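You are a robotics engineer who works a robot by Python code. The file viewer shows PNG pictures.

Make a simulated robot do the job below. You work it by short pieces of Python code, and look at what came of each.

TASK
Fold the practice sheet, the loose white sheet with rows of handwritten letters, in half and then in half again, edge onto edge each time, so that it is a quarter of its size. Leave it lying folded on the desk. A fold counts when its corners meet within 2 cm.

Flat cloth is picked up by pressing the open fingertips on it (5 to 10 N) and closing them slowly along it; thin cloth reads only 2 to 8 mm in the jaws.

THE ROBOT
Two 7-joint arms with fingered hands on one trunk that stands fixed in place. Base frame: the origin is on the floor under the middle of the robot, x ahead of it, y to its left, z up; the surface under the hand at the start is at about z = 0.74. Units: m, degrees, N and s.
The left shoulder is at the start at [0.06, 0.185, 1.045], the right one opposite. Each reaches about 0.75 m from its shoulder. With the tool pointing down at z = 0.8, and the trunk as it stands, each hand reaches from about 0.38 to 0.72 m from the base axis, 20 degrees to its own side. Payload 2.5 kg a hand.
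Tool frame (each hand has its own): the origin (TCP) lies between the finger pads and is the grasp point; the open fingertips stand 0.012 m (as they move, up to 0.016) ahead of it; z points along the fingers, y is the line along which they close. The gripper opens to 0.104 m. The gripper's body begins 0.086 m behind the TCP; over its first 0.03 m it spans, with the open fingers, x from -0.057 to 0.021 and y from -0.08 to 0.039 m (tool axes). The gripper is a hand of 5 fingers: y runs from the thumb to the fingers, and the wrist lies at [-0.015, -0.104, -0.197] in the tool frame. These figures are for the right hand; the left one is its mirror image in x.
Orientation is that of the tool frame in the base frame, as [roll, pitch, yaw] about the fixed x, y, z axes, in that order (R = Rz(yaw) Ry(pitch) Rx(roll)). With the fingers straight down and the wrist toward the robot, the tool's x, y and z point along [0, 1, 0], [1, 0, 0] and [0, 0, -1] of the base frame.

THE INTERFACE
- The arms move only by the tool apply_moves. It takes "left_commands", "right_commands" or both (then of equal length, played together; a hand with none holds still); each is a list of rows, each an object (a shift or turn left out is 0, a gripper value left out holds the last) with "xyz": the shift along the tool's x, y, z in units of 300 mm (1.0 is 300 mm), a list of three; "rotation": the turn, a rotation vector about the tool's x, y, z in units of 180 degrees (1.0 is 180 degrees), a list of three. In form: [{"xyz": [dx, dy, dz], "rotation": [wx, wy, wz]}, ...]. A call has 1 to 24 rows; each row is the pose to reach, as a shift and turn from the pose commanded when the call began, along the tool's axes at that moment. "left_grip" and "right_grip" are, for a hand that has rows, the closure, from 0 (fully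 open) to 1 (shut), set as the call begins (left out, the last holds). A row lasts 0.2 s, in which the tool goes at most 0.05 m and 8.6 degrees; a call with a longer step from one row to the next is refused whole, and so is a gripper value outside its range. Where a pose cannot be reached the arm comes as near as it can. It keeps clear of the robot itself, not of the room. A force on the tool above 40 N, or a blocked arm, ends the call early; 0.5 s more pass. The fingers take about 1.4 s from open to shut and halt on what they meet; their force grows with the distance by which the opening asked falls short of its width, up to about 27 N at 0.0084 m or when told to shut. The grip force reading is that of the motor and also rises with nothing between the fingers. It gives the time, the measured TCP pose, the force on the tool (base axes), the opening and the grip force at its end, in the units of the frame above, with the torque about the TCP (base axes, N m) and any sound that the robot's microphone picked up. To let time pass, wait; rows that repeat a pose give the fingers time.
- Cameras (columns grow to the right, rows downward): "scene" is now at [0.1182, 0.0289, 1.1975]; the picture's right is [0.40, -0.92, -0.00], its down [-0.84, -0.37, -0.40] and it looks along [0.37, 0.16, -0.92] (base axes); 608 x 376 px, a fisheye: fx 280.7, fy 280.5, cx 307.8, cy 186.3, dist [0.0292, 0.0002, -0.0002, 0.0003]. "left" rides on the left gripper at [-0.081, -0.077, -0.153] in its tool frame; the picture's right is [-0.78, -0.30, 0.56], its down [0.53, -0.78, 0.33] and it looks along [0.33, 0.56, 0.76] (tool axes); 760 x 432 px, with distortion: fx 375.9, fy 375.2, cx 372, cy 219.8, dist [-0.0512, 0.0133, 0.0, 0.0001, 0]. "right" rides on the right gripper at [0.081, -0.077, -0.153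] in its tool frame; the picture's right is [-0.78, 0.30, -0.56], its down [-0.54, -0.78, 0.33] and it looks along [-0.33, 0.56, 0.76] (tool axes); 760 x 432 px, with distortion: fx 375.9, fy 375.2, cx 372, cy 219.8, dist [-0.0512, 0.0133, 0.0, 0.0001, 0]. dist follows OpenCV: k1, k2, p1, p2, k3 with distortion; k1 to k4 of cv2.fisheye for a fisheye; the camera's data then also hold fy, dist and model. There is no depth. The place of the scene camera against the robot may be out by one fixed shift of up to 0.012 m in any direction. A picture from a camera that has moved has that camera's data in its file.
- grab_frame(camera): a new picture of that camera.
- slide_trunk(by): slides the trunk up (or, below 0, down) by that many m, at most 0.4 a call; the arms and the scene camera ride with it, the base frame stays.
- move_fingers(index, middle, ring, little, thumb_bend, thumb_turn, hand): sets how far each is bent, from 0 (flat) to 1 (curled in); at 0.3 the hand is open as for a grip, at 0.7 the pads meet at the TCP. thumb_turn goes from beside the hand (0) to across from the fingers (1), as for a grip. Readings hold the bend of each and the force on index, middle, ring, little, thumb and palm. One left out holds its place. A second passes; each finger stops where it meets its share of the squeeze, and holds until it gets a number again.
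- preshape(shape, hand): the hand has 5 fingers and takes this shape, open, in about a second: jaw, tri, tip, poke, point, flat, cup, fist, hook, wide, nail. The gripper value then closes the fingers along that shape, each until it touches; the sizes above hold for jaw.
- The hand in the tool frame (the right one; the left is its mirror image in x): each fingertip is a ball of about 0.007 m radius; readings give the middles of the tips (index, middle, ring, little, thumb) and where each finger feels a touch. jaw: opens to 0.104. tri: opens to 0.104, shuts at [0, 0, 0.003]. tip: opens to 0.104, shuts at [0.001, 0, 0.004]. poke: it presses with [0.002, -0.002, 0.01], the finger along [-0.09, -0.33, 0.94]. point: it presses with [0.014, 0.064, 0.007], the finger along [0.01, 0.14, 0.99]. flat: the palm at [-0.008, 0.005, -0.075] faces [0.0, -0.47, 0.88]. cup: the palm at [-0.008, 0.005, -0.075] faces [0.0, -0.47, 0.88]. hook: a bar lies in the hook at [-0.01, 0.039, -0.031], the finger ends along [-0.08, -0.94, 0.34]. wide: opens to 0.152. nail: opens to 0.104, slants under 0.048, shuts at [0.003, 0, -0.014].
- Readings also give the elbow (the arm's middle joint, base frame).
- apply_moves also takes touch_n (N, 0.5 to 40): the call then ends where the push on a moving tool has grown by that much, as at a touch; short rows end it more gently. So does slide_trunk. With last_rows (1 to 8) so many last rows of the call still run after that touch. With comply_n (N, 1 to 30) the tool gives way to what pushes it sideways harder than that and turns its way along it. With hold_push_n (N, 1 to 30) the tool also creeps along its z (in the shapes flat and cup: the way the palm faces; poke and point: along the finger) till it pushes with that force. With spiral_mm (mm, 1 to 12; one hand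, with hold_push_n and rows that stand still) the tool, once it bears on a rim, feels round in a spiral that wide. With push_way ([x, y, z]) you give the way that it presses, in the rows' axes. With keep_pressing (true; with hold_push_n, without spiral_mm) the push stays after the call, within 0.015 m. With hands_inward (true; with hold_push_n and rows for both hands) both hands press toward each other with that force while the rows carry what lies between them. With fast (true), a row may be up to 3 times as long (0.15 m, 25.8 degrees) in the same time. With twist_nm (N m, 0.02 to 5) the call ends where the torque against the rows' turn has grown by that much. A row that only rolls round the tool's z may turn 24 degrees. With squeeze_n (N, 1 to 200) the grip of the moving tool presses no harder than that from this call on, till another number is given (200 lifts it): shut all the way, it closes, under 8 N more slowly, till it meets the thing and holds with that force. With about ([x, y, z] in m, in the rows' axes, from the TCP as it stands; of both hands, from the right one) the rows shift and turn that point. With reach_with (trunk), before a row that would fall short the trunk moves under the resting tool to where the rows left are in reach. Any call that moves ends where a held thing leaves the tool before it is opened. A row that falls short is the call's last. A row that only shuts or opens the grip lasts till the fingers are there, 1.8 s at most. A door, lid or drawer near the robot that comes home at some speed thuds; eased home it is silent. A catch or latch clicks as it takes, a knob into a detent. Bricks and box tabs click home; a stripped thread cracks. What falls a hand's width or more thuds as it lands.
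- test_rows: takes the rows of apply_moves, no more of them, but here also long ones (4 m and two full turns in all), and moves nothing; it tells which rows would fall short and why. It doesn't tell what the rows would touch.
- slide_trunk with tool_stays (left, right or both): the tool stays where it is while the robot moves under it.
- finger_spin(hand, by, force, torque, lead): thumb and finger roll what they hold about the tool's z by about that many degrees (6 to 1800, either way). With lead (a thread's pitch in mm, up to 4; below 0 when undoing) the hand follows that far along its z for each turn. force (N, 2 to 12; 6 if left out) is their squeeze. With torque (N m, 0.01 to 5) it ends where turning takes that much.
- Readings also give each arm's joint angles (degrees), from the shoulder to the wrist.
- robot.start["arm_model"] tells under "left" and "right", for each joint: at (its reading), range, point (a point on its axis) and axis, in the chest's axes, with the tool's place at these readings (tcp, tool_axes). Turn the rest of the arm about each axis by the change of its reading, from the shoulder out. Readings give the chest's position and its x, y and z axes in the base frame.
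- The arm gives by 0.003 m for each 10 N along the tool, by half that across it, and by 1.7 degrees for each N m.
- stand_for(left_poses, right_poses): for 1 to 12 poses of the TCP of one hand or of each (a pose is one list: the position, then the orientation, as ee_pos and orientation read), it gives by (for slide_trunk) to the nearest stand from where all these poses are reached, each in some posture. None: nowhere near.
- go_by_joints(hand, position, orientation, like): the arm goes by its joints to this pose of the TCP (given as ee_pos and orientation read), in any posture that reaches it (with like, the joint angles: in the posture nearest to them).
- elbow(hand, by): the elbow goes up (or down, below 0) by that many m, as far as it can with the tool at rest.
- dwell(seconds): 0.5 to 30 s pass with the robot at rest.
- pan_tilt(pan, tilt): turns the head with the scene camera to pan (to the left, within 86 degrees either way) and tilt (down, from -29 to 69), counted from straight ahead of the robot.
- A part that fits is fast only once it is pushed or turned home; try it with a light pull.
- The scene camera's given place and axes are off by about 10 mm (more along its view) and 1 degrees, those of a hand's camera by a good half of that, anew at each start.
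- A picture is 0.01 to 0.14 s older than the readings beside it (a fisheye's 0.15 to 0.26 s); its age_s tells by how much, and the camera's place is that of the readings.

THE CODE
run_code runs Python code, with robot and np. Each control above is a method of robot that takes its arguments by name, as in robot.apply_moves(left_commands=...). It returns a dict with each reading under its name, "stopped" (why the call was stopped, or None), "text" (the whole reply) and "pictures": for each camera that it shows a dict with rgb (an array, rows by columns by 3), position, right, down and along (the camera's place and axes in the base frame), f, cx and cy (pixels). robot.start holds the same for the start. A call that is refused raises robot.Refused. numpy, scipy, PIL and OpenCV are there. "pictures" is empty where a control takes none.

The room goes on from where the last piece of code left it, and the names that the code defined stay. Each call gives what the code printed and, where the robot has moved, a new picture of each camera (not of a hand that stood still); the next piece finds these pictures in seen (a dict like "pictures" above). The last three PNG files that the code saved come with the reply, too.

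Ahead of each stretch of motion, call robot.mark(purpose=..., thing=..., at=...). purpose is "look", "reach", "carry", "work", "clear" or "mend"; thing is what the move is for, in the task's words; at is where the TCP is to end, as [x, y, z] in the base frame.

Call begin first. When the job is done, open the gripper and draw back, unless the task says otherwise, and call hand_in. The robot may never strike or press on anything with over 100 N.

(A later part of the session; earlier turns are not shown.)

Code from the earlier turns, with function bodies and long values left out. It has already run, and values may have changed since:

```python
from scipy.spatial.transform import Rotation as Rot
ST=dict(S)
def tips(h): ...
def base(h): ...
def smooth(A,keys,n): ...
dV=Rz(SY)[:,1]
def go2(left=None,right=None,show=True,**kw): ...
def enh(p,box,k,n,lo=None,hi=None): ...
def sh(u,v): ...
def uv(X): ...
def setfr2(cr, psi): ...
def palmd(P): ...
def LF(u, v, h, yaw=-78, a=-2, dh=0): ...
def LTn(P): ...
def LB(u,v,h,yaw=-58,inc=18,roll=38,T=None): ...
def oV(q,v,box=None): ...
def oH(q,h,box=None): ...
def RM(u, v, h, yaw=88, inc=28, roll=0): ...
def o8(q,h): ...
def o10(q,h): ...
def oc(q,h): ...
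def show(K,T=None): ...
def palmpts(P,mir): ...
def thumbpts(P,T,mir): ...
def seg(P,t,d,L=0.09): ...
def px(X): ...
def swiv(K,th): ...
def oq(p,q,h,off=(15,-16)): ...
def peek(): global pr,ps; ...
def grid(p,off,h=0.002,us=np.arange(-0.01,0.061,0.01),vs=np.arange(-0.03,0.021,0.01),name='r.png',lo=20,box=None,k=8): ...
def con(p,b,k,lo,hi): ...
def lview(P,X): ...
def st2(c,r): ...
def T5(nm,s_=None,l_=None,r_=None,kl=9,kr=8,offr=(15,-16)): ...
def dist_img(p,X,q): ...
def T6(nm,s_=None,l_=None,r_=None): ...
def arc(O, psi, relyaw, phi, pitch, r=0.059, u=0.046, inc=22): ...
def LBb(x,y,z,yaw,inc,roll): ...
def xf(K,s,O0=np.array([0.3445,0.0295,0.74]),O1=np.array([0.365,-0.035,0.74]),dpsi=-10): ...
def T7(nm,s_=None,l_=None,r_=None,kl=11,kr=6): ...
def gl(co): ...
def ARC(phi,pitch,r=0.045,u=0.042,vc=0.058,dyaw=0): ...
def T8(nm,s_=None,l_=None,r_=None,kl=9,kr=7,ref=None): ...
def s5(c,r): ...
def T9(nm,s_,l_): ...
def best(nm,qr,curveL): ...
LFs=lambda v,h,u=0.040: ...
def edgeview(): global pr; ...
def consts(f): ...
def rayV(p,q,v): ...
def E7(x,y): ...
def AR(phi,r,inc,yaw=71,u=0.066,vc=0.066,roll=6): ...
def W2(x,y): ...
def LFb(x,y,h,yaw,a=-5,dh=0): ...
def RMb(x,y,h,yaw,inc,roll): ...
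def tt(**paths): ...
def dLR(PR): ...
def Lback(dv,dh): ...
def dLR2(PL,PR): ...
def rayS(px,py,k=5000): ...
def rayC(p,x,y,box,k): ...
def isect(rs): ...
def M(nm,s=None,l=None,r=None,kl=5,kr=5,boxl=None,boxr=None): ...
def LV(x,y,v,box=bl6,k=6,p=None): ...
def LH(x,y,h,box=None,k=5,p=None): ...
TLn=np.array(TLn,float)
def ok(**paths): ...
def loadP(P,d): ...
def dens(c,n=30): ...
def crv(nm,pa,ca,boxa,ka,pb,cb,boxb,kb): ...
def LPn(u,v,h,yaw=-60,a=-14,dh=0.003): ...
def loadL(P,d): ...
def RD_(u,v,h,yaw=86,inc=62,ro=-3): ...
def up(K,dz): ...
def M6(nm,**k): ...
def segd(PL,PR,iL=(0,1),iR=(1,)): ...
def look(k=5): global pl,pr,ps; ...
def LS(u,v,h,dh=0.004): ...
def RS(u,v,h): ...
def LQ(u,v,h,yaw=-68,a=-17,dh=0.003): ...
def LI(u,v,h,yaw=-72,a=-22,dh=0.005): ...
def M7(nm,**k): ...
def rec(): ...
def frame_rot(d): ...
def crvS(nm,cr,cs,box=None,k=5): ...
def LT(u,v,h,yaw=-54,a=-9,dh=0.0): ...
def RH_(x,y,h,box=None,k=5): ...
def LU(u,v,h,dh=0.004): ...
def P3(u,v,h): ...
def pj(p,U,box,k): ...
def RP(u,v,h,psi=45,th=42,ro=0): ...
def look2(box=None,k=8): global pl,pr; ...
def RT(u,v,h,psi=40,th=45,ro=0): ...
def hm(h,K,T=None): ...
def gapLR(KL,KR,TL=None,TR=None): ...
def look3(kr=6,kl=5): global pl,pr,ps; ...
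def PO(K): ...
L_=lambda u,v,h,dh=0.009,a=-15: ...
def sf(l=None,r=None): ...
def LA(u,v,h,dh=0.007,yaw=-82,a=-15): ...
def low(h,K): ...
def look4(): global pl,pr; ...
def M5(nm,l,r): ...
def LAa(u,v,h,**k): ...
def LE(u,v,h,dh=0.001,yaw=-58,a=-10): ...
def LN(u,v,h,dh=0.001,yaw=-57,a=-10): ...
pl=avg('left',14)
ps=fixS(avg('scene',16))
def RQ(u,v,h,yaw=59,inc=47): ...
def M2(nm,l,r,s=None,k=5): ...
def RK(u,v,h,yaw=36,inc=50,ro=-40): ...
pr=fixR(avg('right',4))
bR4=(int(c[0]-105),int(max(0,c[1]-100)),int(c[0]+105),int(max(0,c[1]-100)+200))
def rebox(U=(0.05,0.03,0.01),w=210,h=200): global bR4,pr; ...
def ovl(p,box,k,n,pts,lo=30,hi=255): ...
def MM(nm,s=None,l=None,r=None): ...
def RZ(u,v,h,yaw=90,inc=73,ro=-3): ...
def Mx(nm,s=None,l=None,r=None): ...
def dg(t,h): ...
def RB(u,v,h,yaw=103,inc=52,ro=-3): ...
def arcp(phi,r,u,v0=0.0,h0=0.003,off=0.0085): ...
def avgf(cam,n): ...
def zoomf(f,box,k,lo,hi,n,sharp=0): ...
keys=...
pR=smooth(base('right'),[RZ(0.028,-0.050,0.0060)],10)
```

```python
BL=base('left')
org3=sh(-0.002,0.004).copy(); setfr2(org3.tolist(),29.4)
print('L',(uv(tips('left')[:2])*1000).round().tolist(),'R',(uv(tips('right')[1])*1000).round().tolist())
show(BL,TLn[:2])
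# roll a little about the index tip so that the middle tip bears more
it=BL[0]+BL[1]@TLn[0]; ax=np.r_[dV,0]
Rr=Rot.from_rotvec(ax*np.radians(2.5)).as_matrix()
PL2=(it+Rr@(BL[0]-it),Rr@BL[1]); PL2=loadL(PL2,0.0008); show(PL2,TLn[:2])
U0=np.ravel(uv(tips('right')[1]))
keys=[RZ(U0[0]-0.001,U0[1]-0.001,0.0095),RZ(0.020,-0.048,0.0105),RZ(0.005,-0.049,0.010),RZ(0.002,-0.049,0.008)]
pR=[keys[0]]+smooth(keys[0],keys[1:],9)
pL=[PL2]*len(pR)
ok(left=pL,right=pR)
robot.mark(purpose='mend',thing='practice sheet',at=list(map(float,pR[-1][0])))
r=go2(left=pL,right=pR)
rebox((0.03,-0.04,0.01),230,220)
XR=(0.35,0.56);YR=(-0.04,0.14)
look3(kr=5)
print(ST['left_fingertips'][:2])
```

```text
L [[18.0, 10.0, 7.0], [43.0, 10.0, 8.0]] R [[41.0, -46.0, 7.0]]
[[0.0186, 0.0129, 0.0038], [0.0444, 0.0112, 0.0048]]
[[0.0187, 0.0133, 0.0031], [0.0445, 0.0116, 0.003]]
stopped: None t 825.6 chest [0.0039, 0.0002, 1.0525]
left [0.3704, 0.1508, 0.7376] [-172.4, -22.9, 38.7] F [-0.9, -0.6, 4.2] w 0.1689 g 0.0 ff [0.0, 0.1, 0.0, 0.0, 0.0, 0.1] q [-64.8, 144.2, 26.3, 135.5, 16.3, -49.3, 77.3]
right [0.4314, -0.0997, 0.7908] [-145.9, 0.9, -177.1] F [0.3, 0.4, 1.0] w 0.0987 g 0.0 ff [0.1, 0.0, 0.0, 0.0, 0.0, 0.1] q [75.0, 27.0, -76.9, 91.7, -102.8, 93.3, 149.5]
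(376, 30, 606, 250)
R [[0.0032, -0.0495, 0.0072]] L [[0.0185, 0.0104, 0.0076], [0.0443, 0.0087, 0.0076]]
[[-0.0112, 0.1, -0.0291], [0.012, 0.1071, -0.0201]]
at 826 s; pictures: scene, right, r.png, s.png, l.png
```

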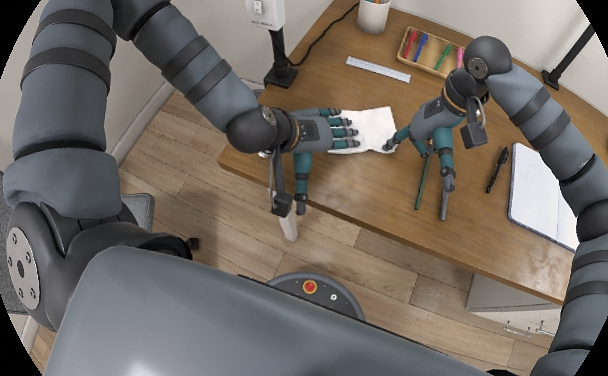

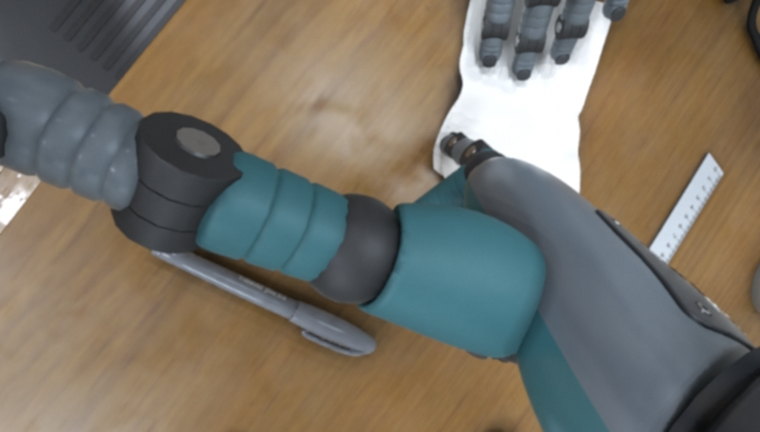

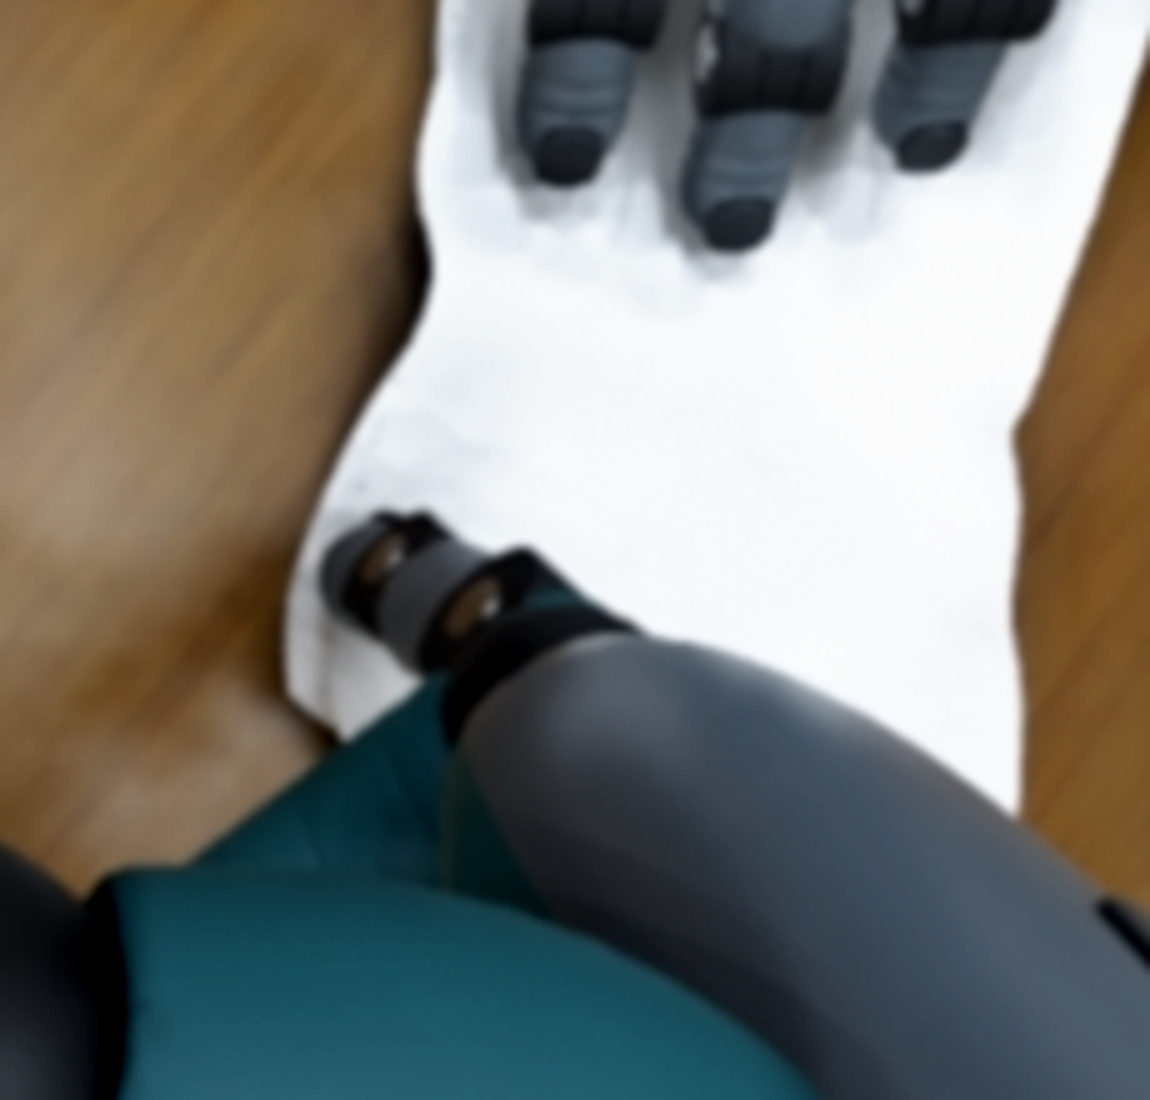

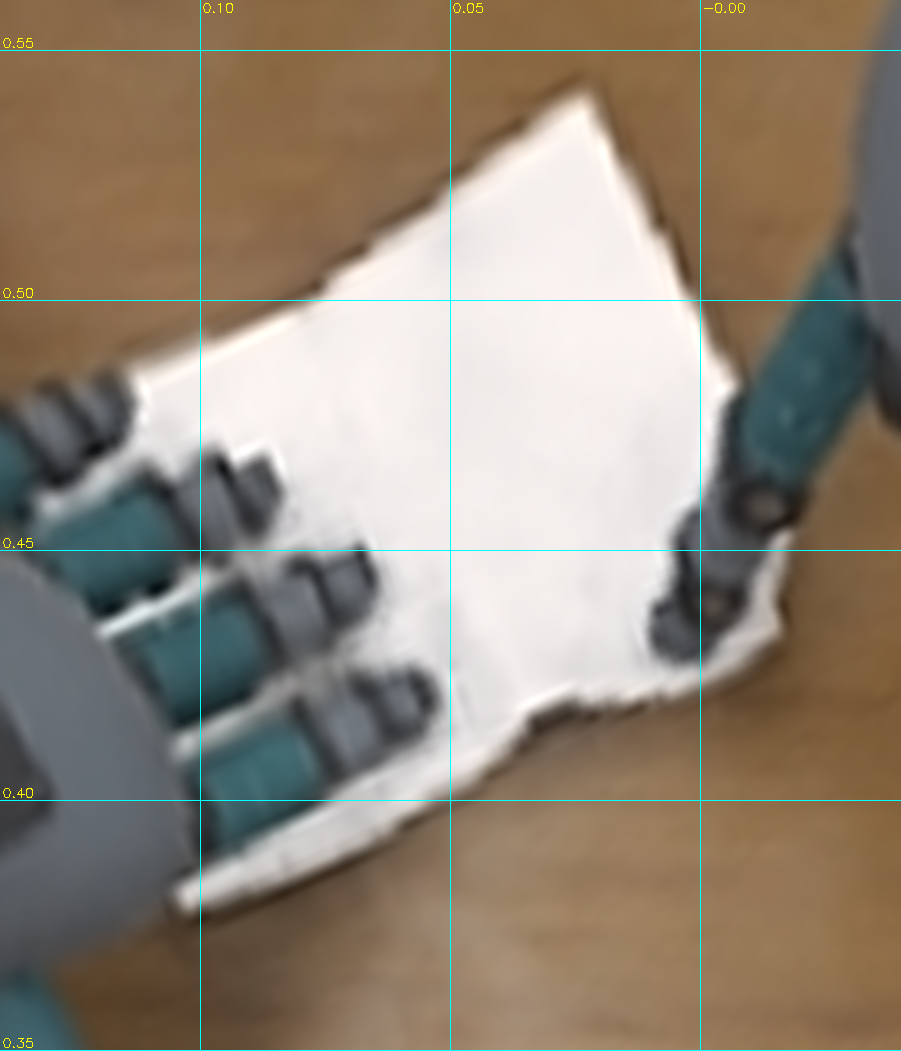

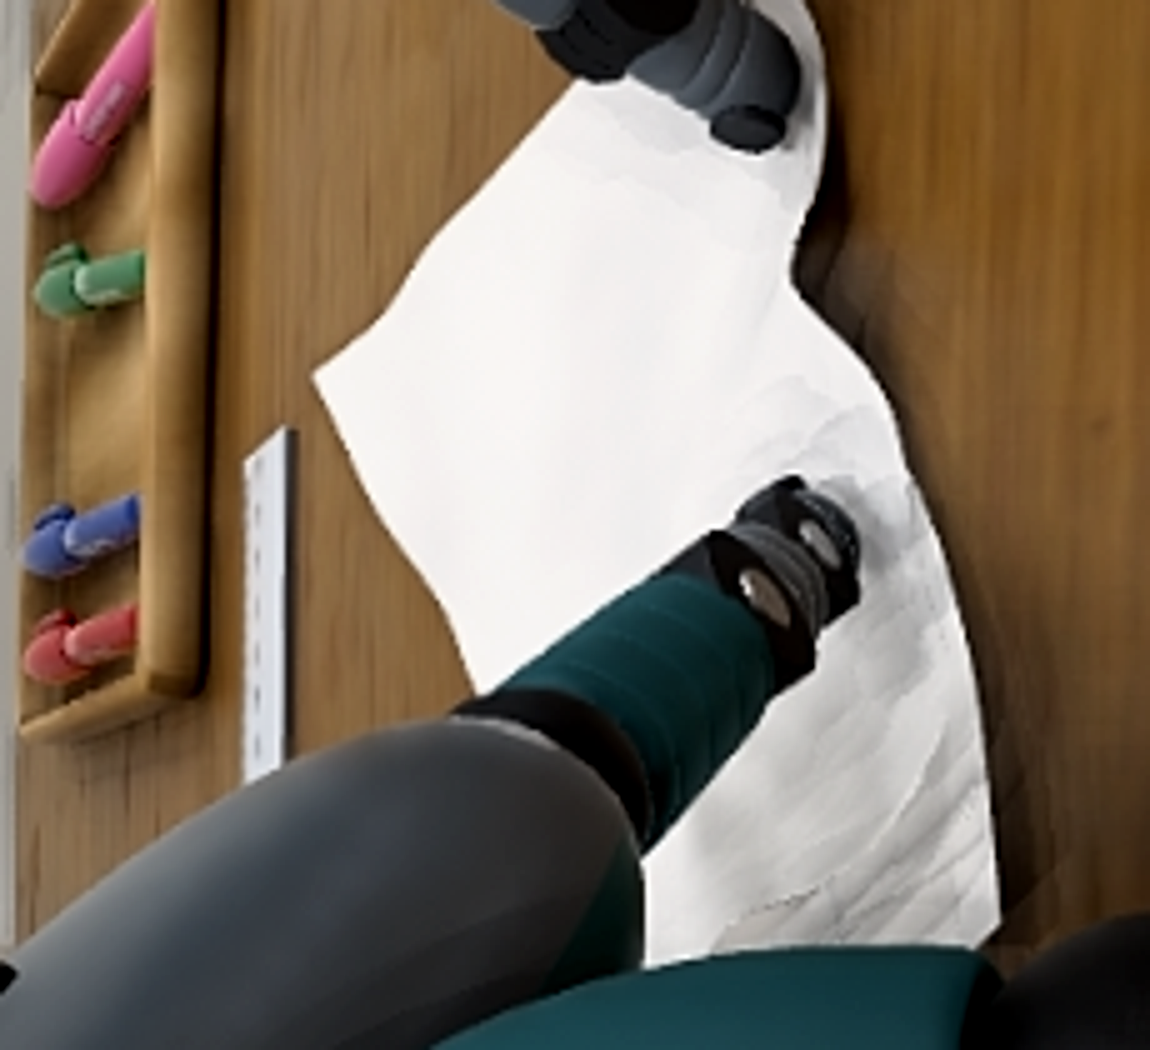

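```python
fr,_=avgf('right',10)
zoomf(fr,(420,70,500,190),9,150,255,'r.png',0.6)
enh(pl,(270,0,350,100),10,'l.png',100,255)
for nm,q in dict(LL=(288,695),x=(335,735),ULe=(325,660),O=(1015,432),n1=(417,170),n2=(432,275),n3=(400,370),n4=(300,540)).items():
    o,d=rayC(pr,*q,bR4,5); print(nm,[ (np.ravel(uv(o+d*(0.74+h-o[2])/d[2]))*1000).round().tolist() for h in (0.004,0.010,0.016)])
Mx('CL',s=(587,85),l=(313,373))
```

```text
LL [[-4.0, -64.0, 4.0], [-7.0, -64.0, 10.0], [-10.0, -65.0, 16.0]]
x [[4.0, -68.0, 4.0], [0.0, -68.0, 10.0], [-3.0, -69.0, 16.0]]
ULe [[0.0, -59.0, 4.0], [-3.0, -59.0, 10.0], [-6.0, -60.0, 16.0]]
O [[105.0, -9.0, 4.0], [99.0, -11.0, 10.0], [93.0, -12.0, 16.0]]
n1 [[1.0, 2.0, 4.0], [-2.0, 0.0, 10.0], [-5.0, -2.0, 16.0]]
n2 [[6.0, -9.0, 4.0], [3.0, -11.0, 10.0], [-1.0, -13.0, 16.0]]
n3 [[4.0, -22.0, 4.0], [1.0, -23.0, 10.0], [-3.0, -25.0, 16.0]]
n4 [[-6.0, -45.0, 4.0], [-9.0, -46.0, 10.0], [-12.0, -47.0, 16.0]]
CL [0.0806, -0.0668, 0.0367] [0.0004, 0.0004]
at 826 s; pictures: r.png, l.png
```

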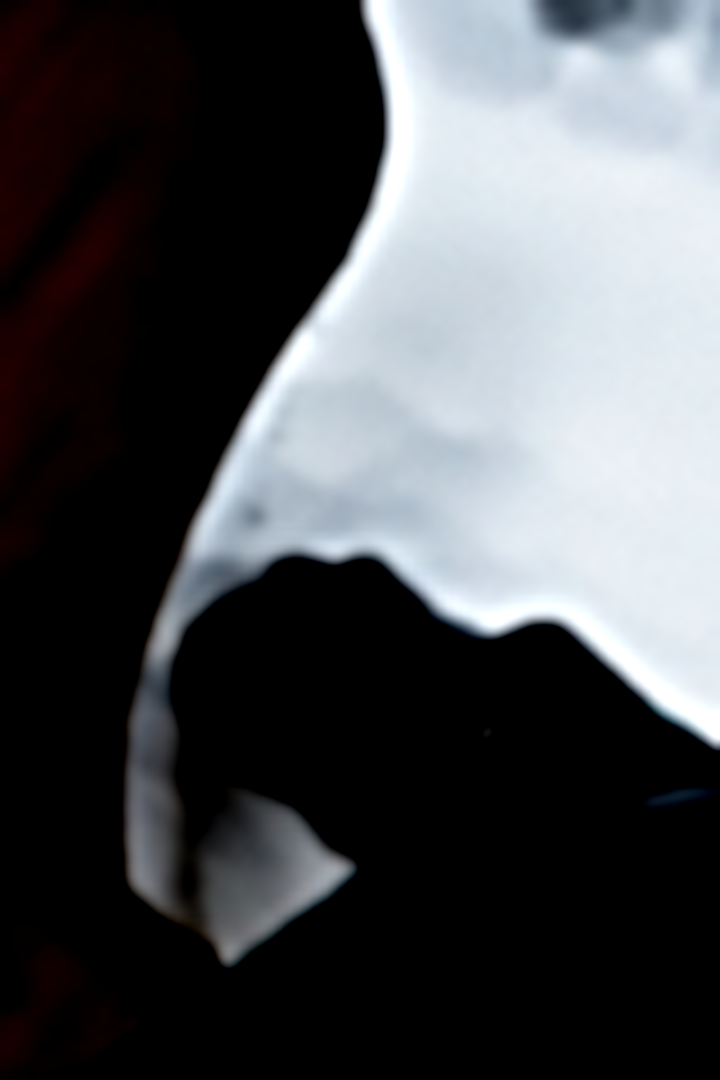

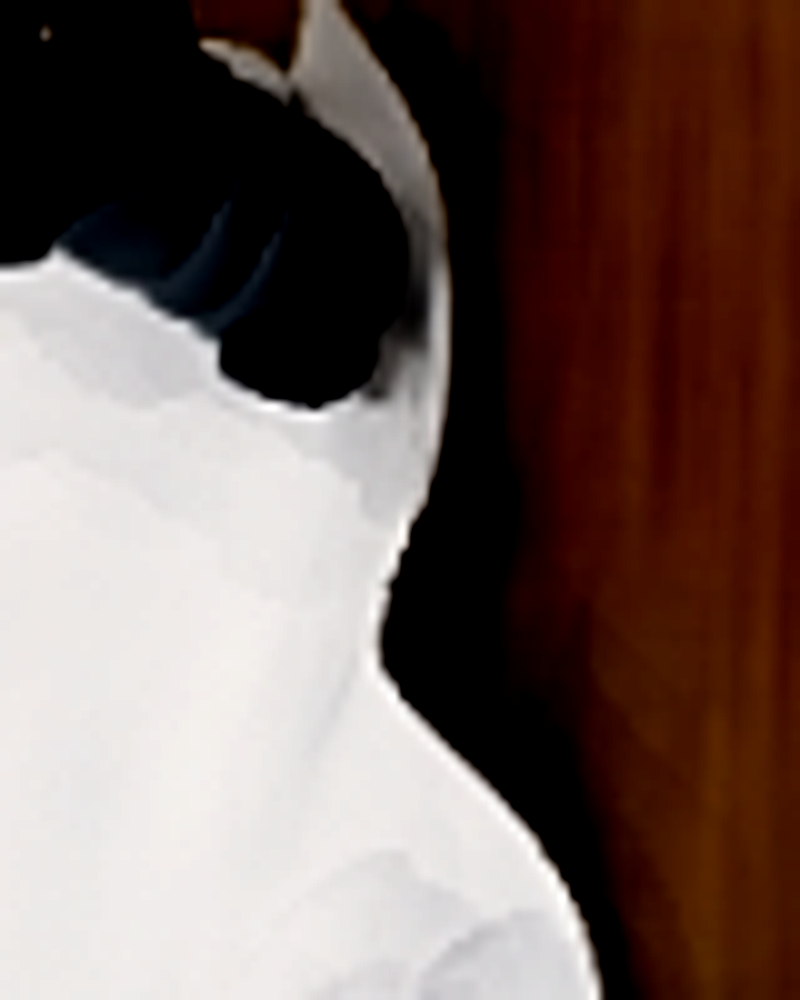

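```python
pR=[RZ(0.003,-0.049,0.0065),RZ(0.003,-0.0495,0.0052)]+smooth(RZ(0.003,-0.0495,0.0052),[RZ(0.007,-0.063,0.0052)],10)
ok(right=pR)
robot.mark(purpose='work',thing='practice sheet',at=list(map(float,pR[-1][0])))
r=go2(right=pR)
rebox((0.03,-0.04,0.01),230,220)
look3(kr=5)
```

```text
stopped: None t 828.1 chest [0.0038, 0.0002, 1.0525]
right [0.4417, -0.1083, 0.7903] [-146.1, 0.8, -177.1] F [-1.0, 1.0, 0.5] w 0.0987 g 0.1 ff [0.0, 0.0, 0.0, 0.0, 0.0, 0.0] q [75.0, 27.5, -76.7, 88.7, -102.6, 92.7, 146.1]
(374, 7, 604, 227)
R [[0.0077, -0.0598, 0.0075]] L [[0.0187, 0.0102, 0.0073], [0.0445, 0.0086, 0.0072]]
at 828 s; pictures: scene, right, r.png, s.png, l.png
```

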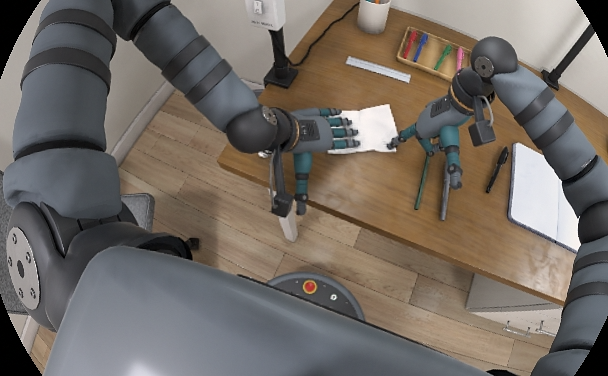

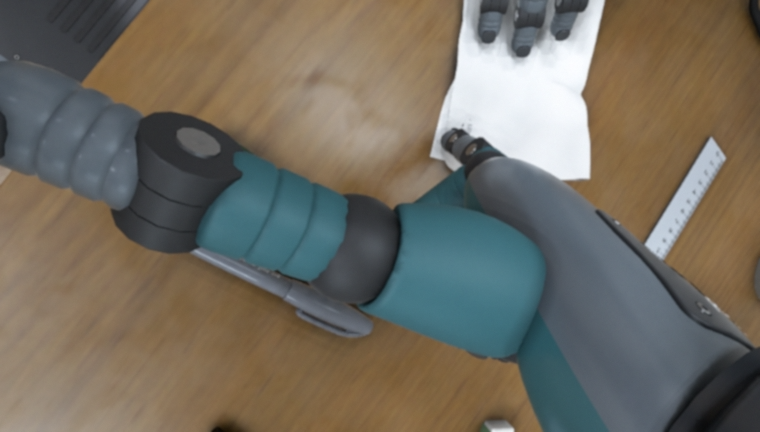

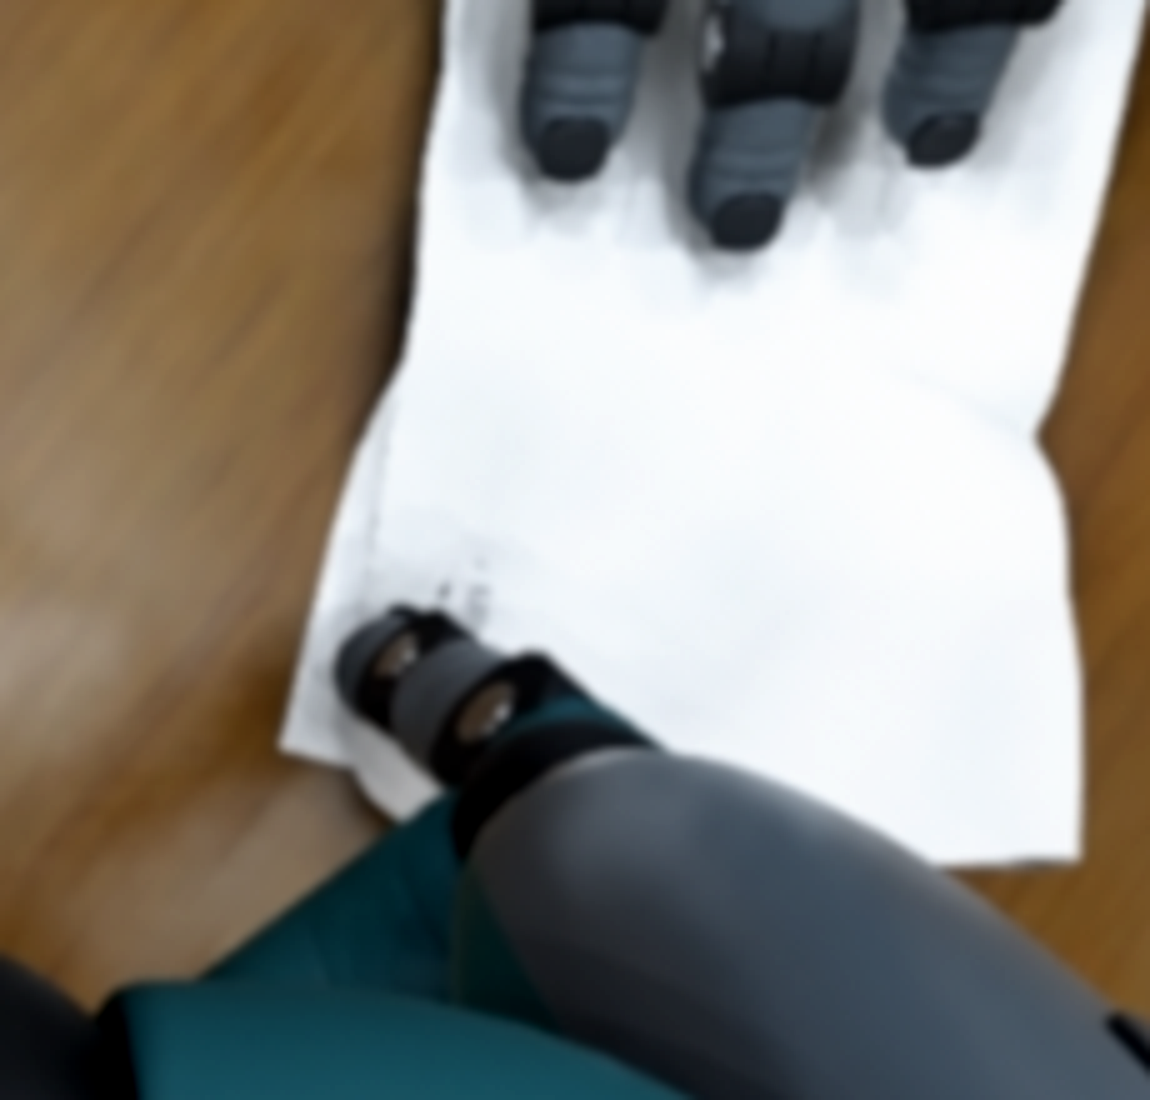

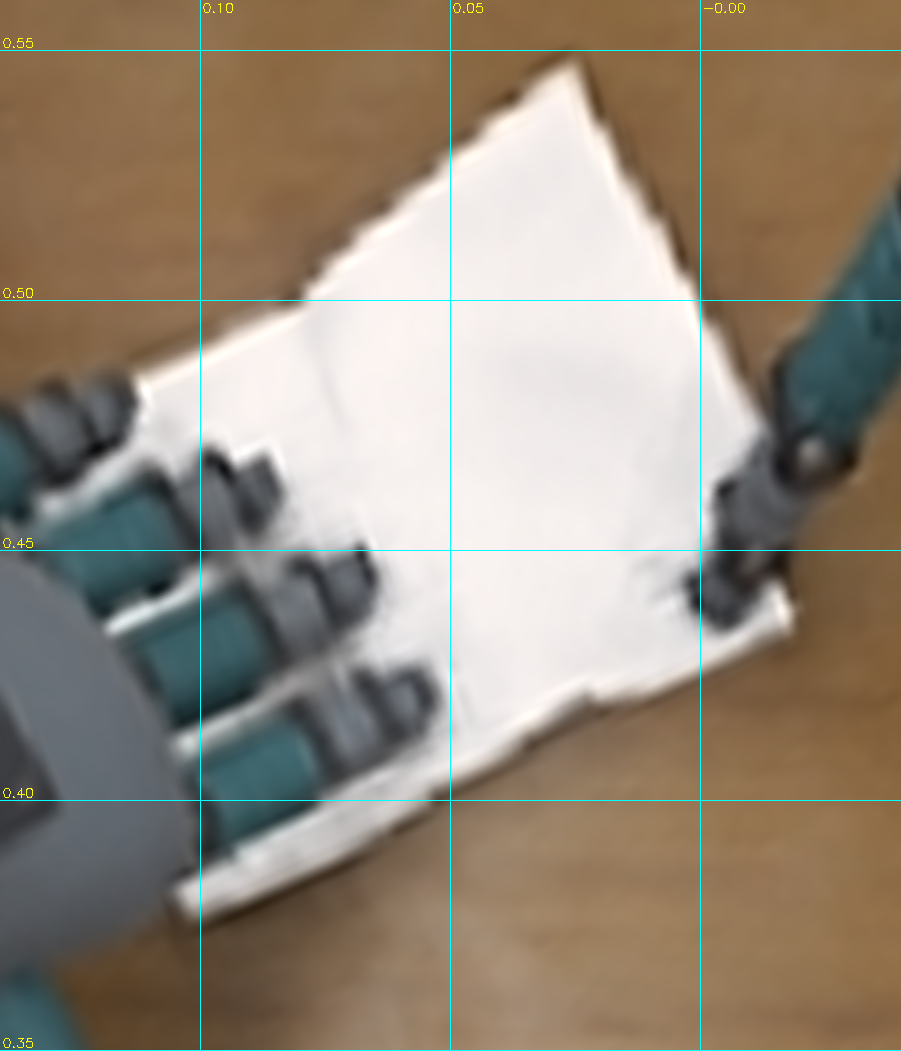

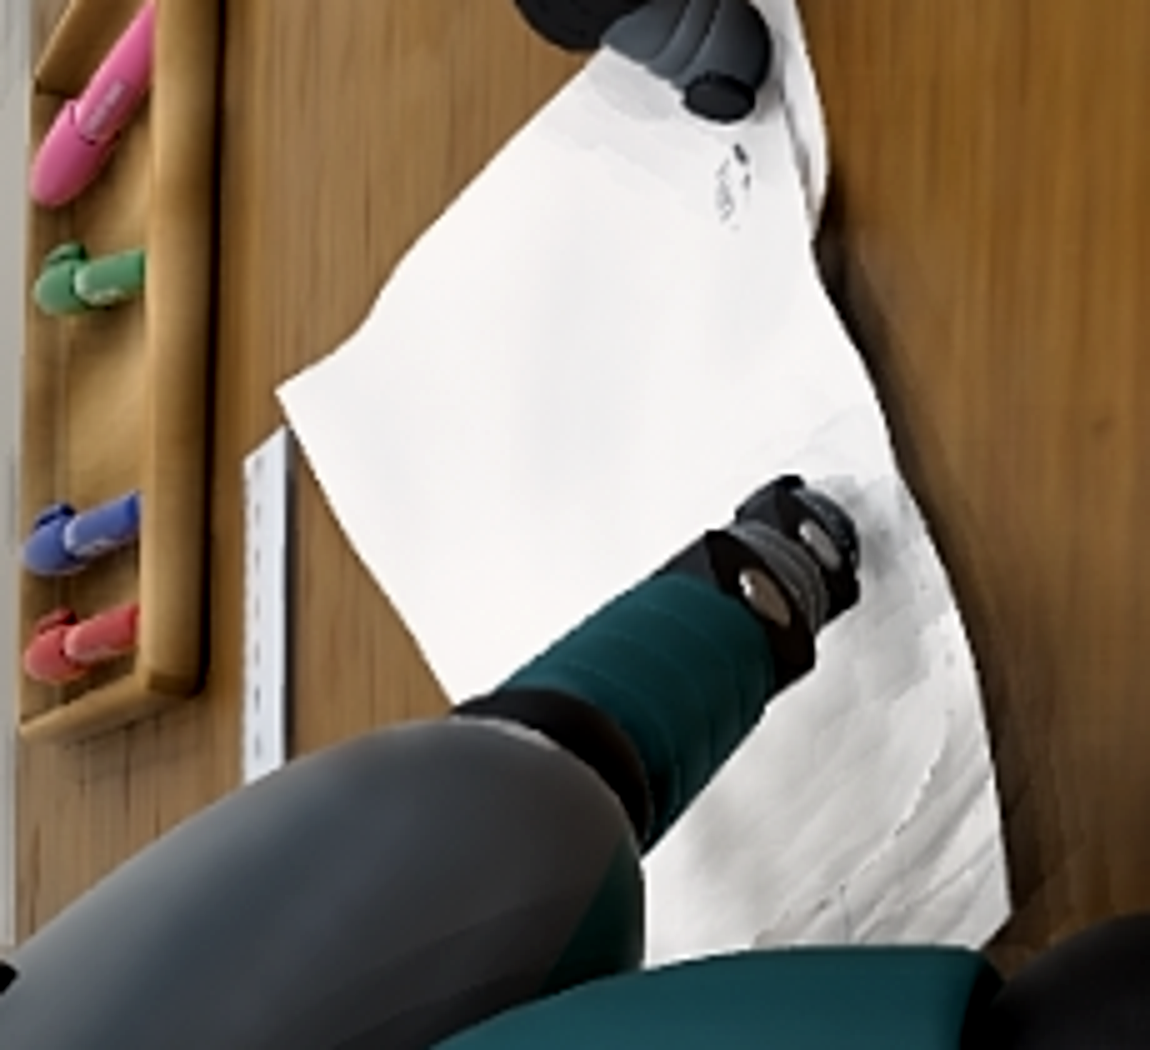

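```python
def onh(q,hs=(0.003,0.008,0.014),p=None,box=None,k=5):
    o,d=rayC(p or pr,*q,box or bR4,k); return [ (np.ravel(uv(o+d*(0.74+h-o[2])/d[2]))*1000).round().astype(int).tolist() for h in hs]
for nm,q in dict(LL=(280,748),x=(352,770),UL=(395,820),O=(1037,437),n1=(420,190),n2=(405,360),n4=(340,510),ULe=(370,560)).items(): print(nm,onh(q))
Mx('CL',s=(573,58),l=(276,388),r=(1080,858)); Mx('LL',s=(793,630),r=(280,748)); Mx('O',s=(300,300),r=(1037,437)); Mx('LR',s=(188,922),l=(1012,912))
r=robot.dwell(seconds=0.5); print(r['right_wrist_force'],r['left_wrist_force'])
```

```text
LL [[-3, -71, 3], [-5, -71, 8], [-8, -72, 14]]
x [[8, -72, 3], [5, -72, 8], [2, -73, 14]]
UL [[15, -77, 3], [12, -77, 8], [9, -78, 14]]
O [[108, -7, 3], [103, -9, 8], [97, -11, 14]]
n1 [[3, -1, 3], [1, -3, 8], [-3, -5, 14]]
n2 [[5, -21, 3], [3, -23, 8], [-1, -25, 14]]
n4 [[0, -41, 3], [-3, -42, 8], [-6, -43, 14]]
ULe [[5, -46, 3], [3, -47, 8], [-1, -48, 14]]
CL [0.0862, -0.0675, 0.0404] [0.0029, 0.0001, 0.0028]
LL [0.0, -0.0699, -0.0076] [0.0025, 0.0025]
O [0.0951, -0.0101, 0.0113] [0.0031, 0.0031]
LR [-0.0055, 0.0711, 0.0127] [0.0001, 0.0001]
[-0.6, -0.1, 0.8] [-0.4, -0.5, 4.1]
at 829 s; pictures: scene
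```

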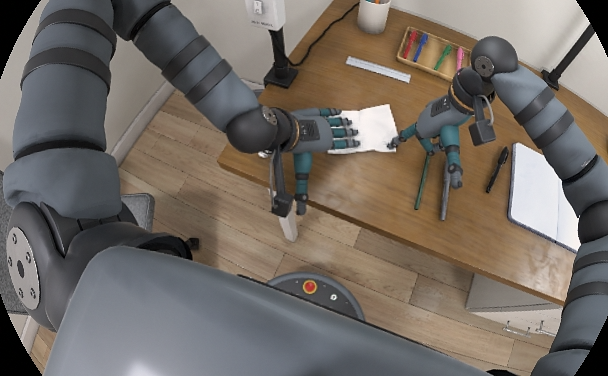

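```python
B=base('left'); Bu=loadL(B,-0.005)
P=LF(0.058,0.0150,0.0055,-49,-8,0.0003); show(P,TLn[:3])
Pa=LF(0.064,0.011,0.016,-49,-8,0.0003)
pL=[loadL(B,-0.003),up(Bu,0.004),up(Bu,0.009)]+smooth(up(Bu,0.009),[Pa],7)+smooth(Pa,[LF(0.060,0.0135,0.009,-49,-8,0.0003),P],5)
PL=loadL(P,0.002); pL+=[PL,PL]
pR=[RZ(0.007,-0.0615,0.0042)]*len(pL)
ok(left=pL,right=pR)
print([palmd(a).min() for a in pL[::3]])
robot.mark(purpose='mend',thing='practice sheet',at=list(map(float,P[0])))
r=go2(left=pL,right=pR)
bl=(170,0,400,210)
look3(kr=5)
```

```text
[[0.058, 0.015, 0.0055], [0.0838, 0.0142, 0.0058], [0.1, 0.0231, 0.0209]]
[np.float64(0.071), np.float64(0.075), np.float64(0.067), np.float64(0.061), np.float64(0.056), np.float64(0.052)]
stopped: stopped in row 6 (left hand): the held thing left the tool; the commanded pose is now the measured one t 830.1 chest [0.0053, -0.0008, 1.0529]
left [0.3735, 0.1491, 0.7507] [-171.4, -22.9, 38.6] F [-0.7, -0.1, 0.1] w 0.1684 g 0.1 ff [0.0, 0.0, 0.0, 0.1, 0.0, 0.0] q [-62.9, 142.7, 28.7, 135.9, 22.4, -48.8, 72.1]
right [0.4411, -0.1071, 0.7901] [-146.5, 1.0, -177.0] F [-0.1, 0.1, 0.7] w 0.0987 g 0.1 ff [0.0, 0.1, 0.1, 0.0, 0.1, 0.0] q [74.8, 27.6, -76.5, 89.0, -102.6, 92.4, 146.2]
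stopped: None t 833.3 chest [0.0027, 0.0018, 1.0541]
left [0.4, 0.1691, 0.7378] [-172.1, -23.8, 41.2] F [-0.3, -0.5, 2.1] w 0.1684 g 0.0 ff [0.0, 0.0, 0.0, 0.1, 0.1, 0.0] q [-66.6, 138.9, 29.9, 129.4, 21.7, -46.3, 68.4]
right [0.4416, -0.1075, 0.7894] [-146.0, 1.0, -176.9] F [-0.5, -0.3, 3.3] w 0.0987 g 0.1 ff [0.1, 0.1, 0.1, 0.0, 0.0, 0.1] q [74.9, 27.4, -76.9, 88.9, -103.0, 92.5, 146.3]
R [[0.0076, -0.0592, 0.0072]] L [[0.0574, 0.0117, 0.0066], [0.0834, 0.0125, 0.007]]
at 833 s; pictures: scene, left, r.png, s.png, l.png
```

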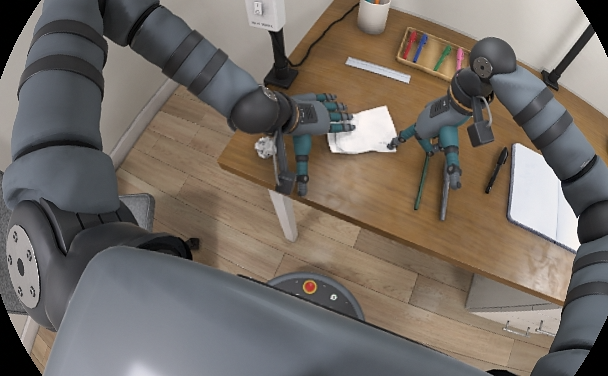

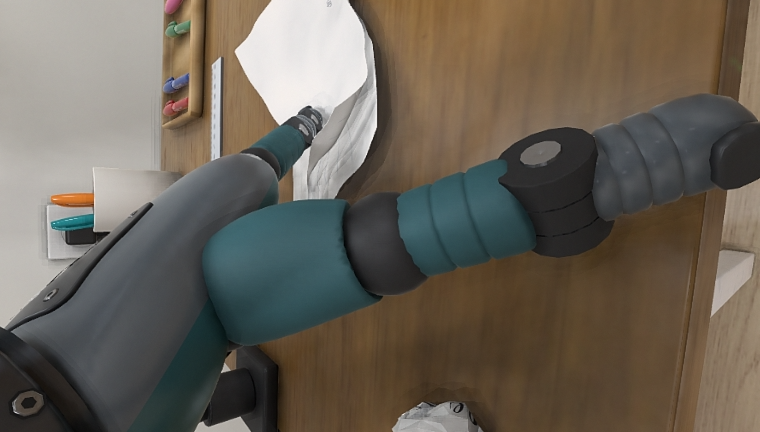

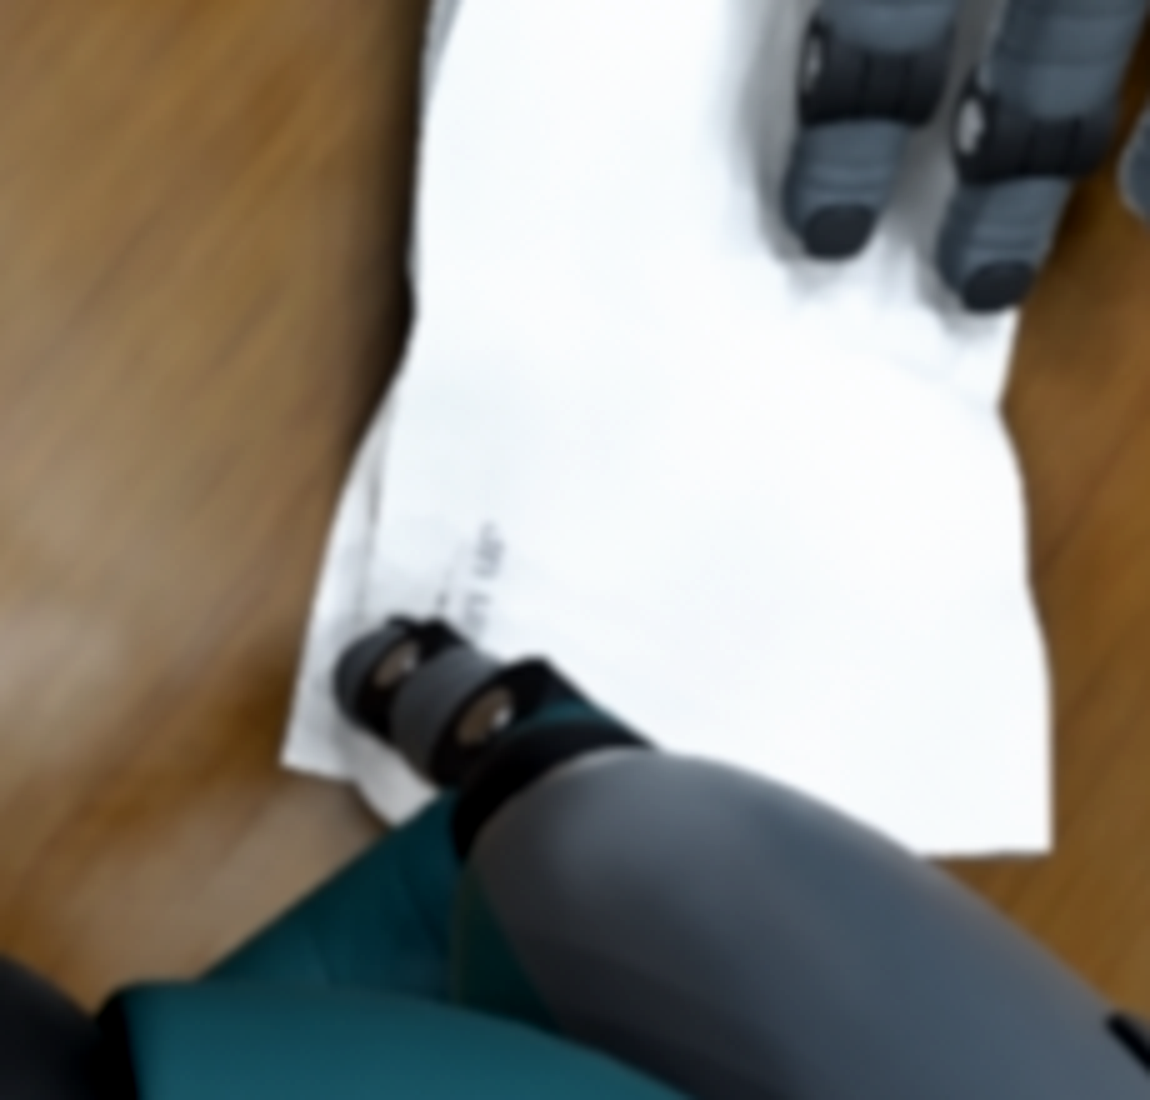

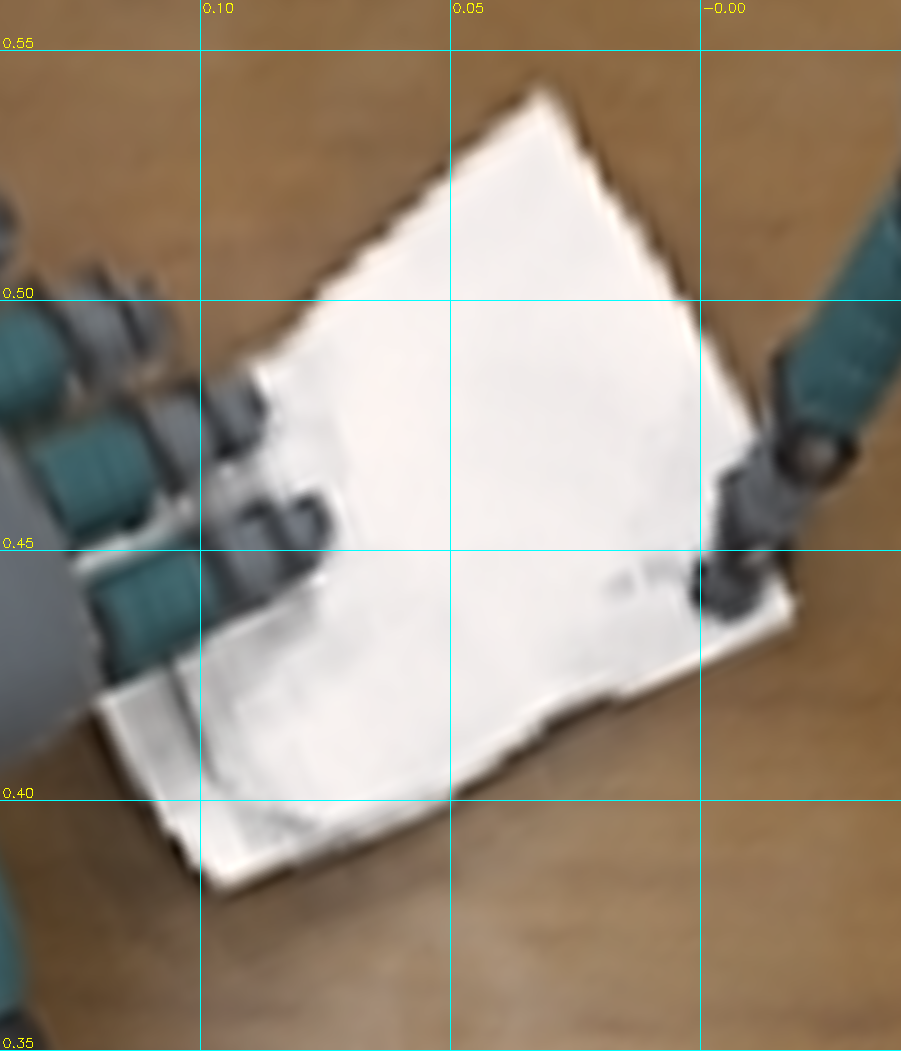

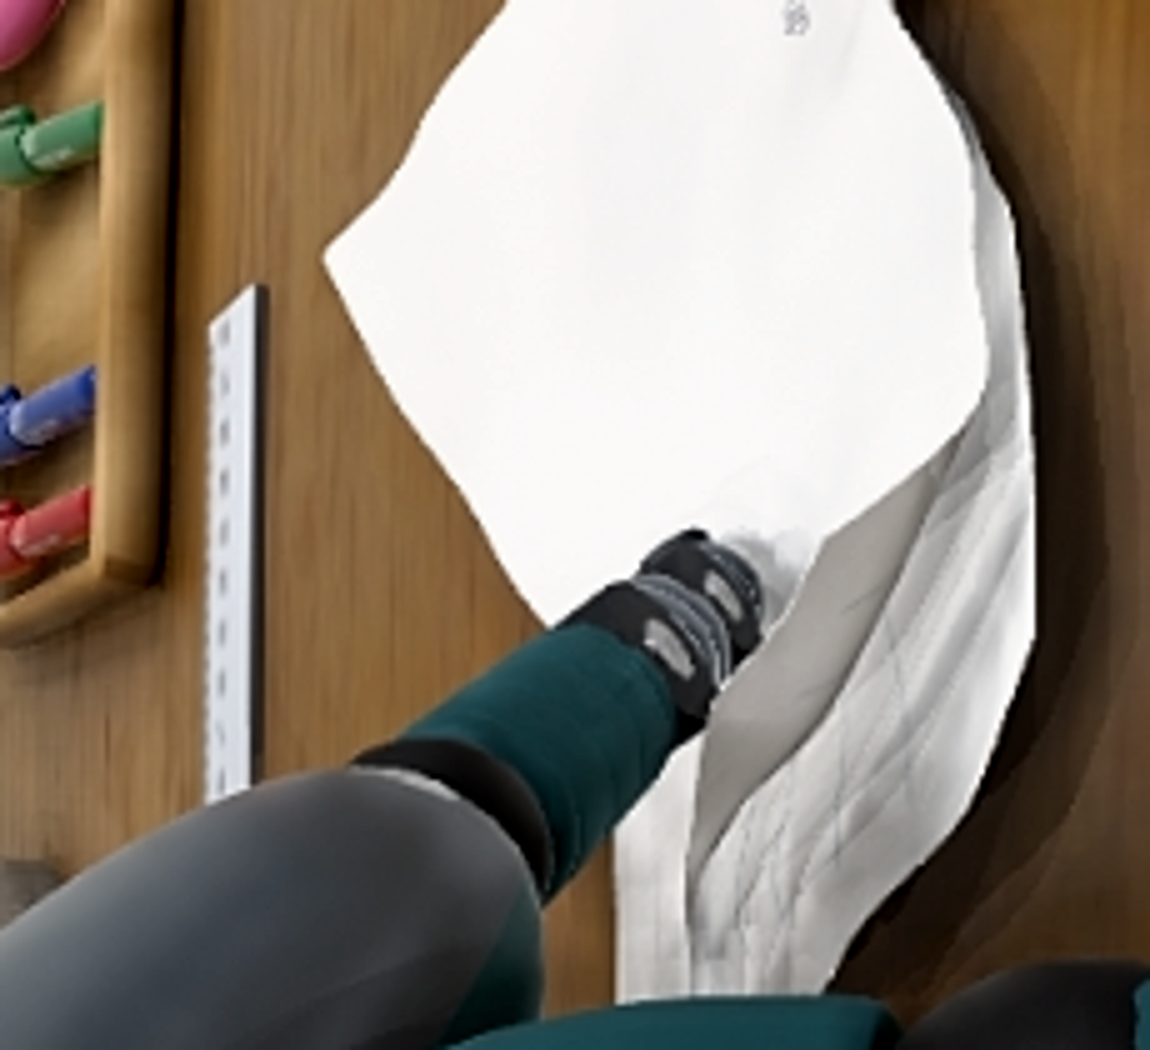

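```python
PL3=loadL(base('left'),0.0012)
pR=[RZ(0.008,-0.060,0.0075),RZ(0.012,-0.061,0.0095),RZ(0.018,-0.063,0.009),RZ(0.0195,-0.066,0.0062),RZ(0.019,-0.068,0.0047)]
pR+=smooth(pR[-1],[RZ(0.004,-0.087,0.0047)],10)+[RZ(0.002,-0.091,0.009)]
pL=[PL3]*len(pR)
ok(left=pL,right=pR)
robot.mark(purpose='work',thing='practice sheet',at=list(map(float,pR[-1][0])))
r=go2(left=pL,right=pR)
pR=smooth(base('right'),[RD_(0.015,-0.096,0.016,96,63,-3),RB(0.045,-0.082,0.018,yaw=100)],9)
ok(right=pR); print(min(low('right',k) for k in pR))
robot.mark(purpose='reach',thing='practice sheet',at=list(map(float,pR[-1][0])))
r=go2(right=pR)
rebox((0.05,-0.02,0.03),230,220)
look3(kr=5)
```

```text
stopped: None t 837.0 chest [0.0031, 0.0017, 1.0541]
left [0.3998, 0.1694, 0.7373] [-172.3, -23.7, 41.4] F [-0.1, -0.6, 3.0] w 0.1685 g 0.0 ff [0.0, 0.0, 0.0, 0.0, 0.0, 0.1] q [-66.7, 138.7, 29.8, 129.5, 21.4, -46.3, 68.4]
right [0.453, -0.1367, 0.7939] [-145.3, 0.9, -177.0] F [-0.1, -0.1, 0.0] w 0.0987 g 0.0 ff [0.1, 0.1, 0.0, 0.0, 0.0, 0.1] q [75.4, 30.8, -76.3, 87.7, -102.3, 92.9, 141.7]
0.034
stopped: None t 839.2 chest [0.0037, 0.0004, 1.0535]
right [0.5035, -0.1162, 0.7642] [-166.1, 1.7, -167.6] F [0.2, -0.2, -1.7] w 0.0987 g 0.0 ff [0.0, 0.0, 0.0, 0.1, 0.1, 0.0] q [70.2, 27.3, -68.4, 64.4, -90.0, 83.1, 109.7]
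(364, 0, 594, 220)
R [[0.045, -0.0841, 0.0179]] L [[0.0576, 0.0121, 0.0065], [0.0849, 0.0123, 0.006]]
at 839 s; pictures: scene, right, r.png, s.png, l.png
```

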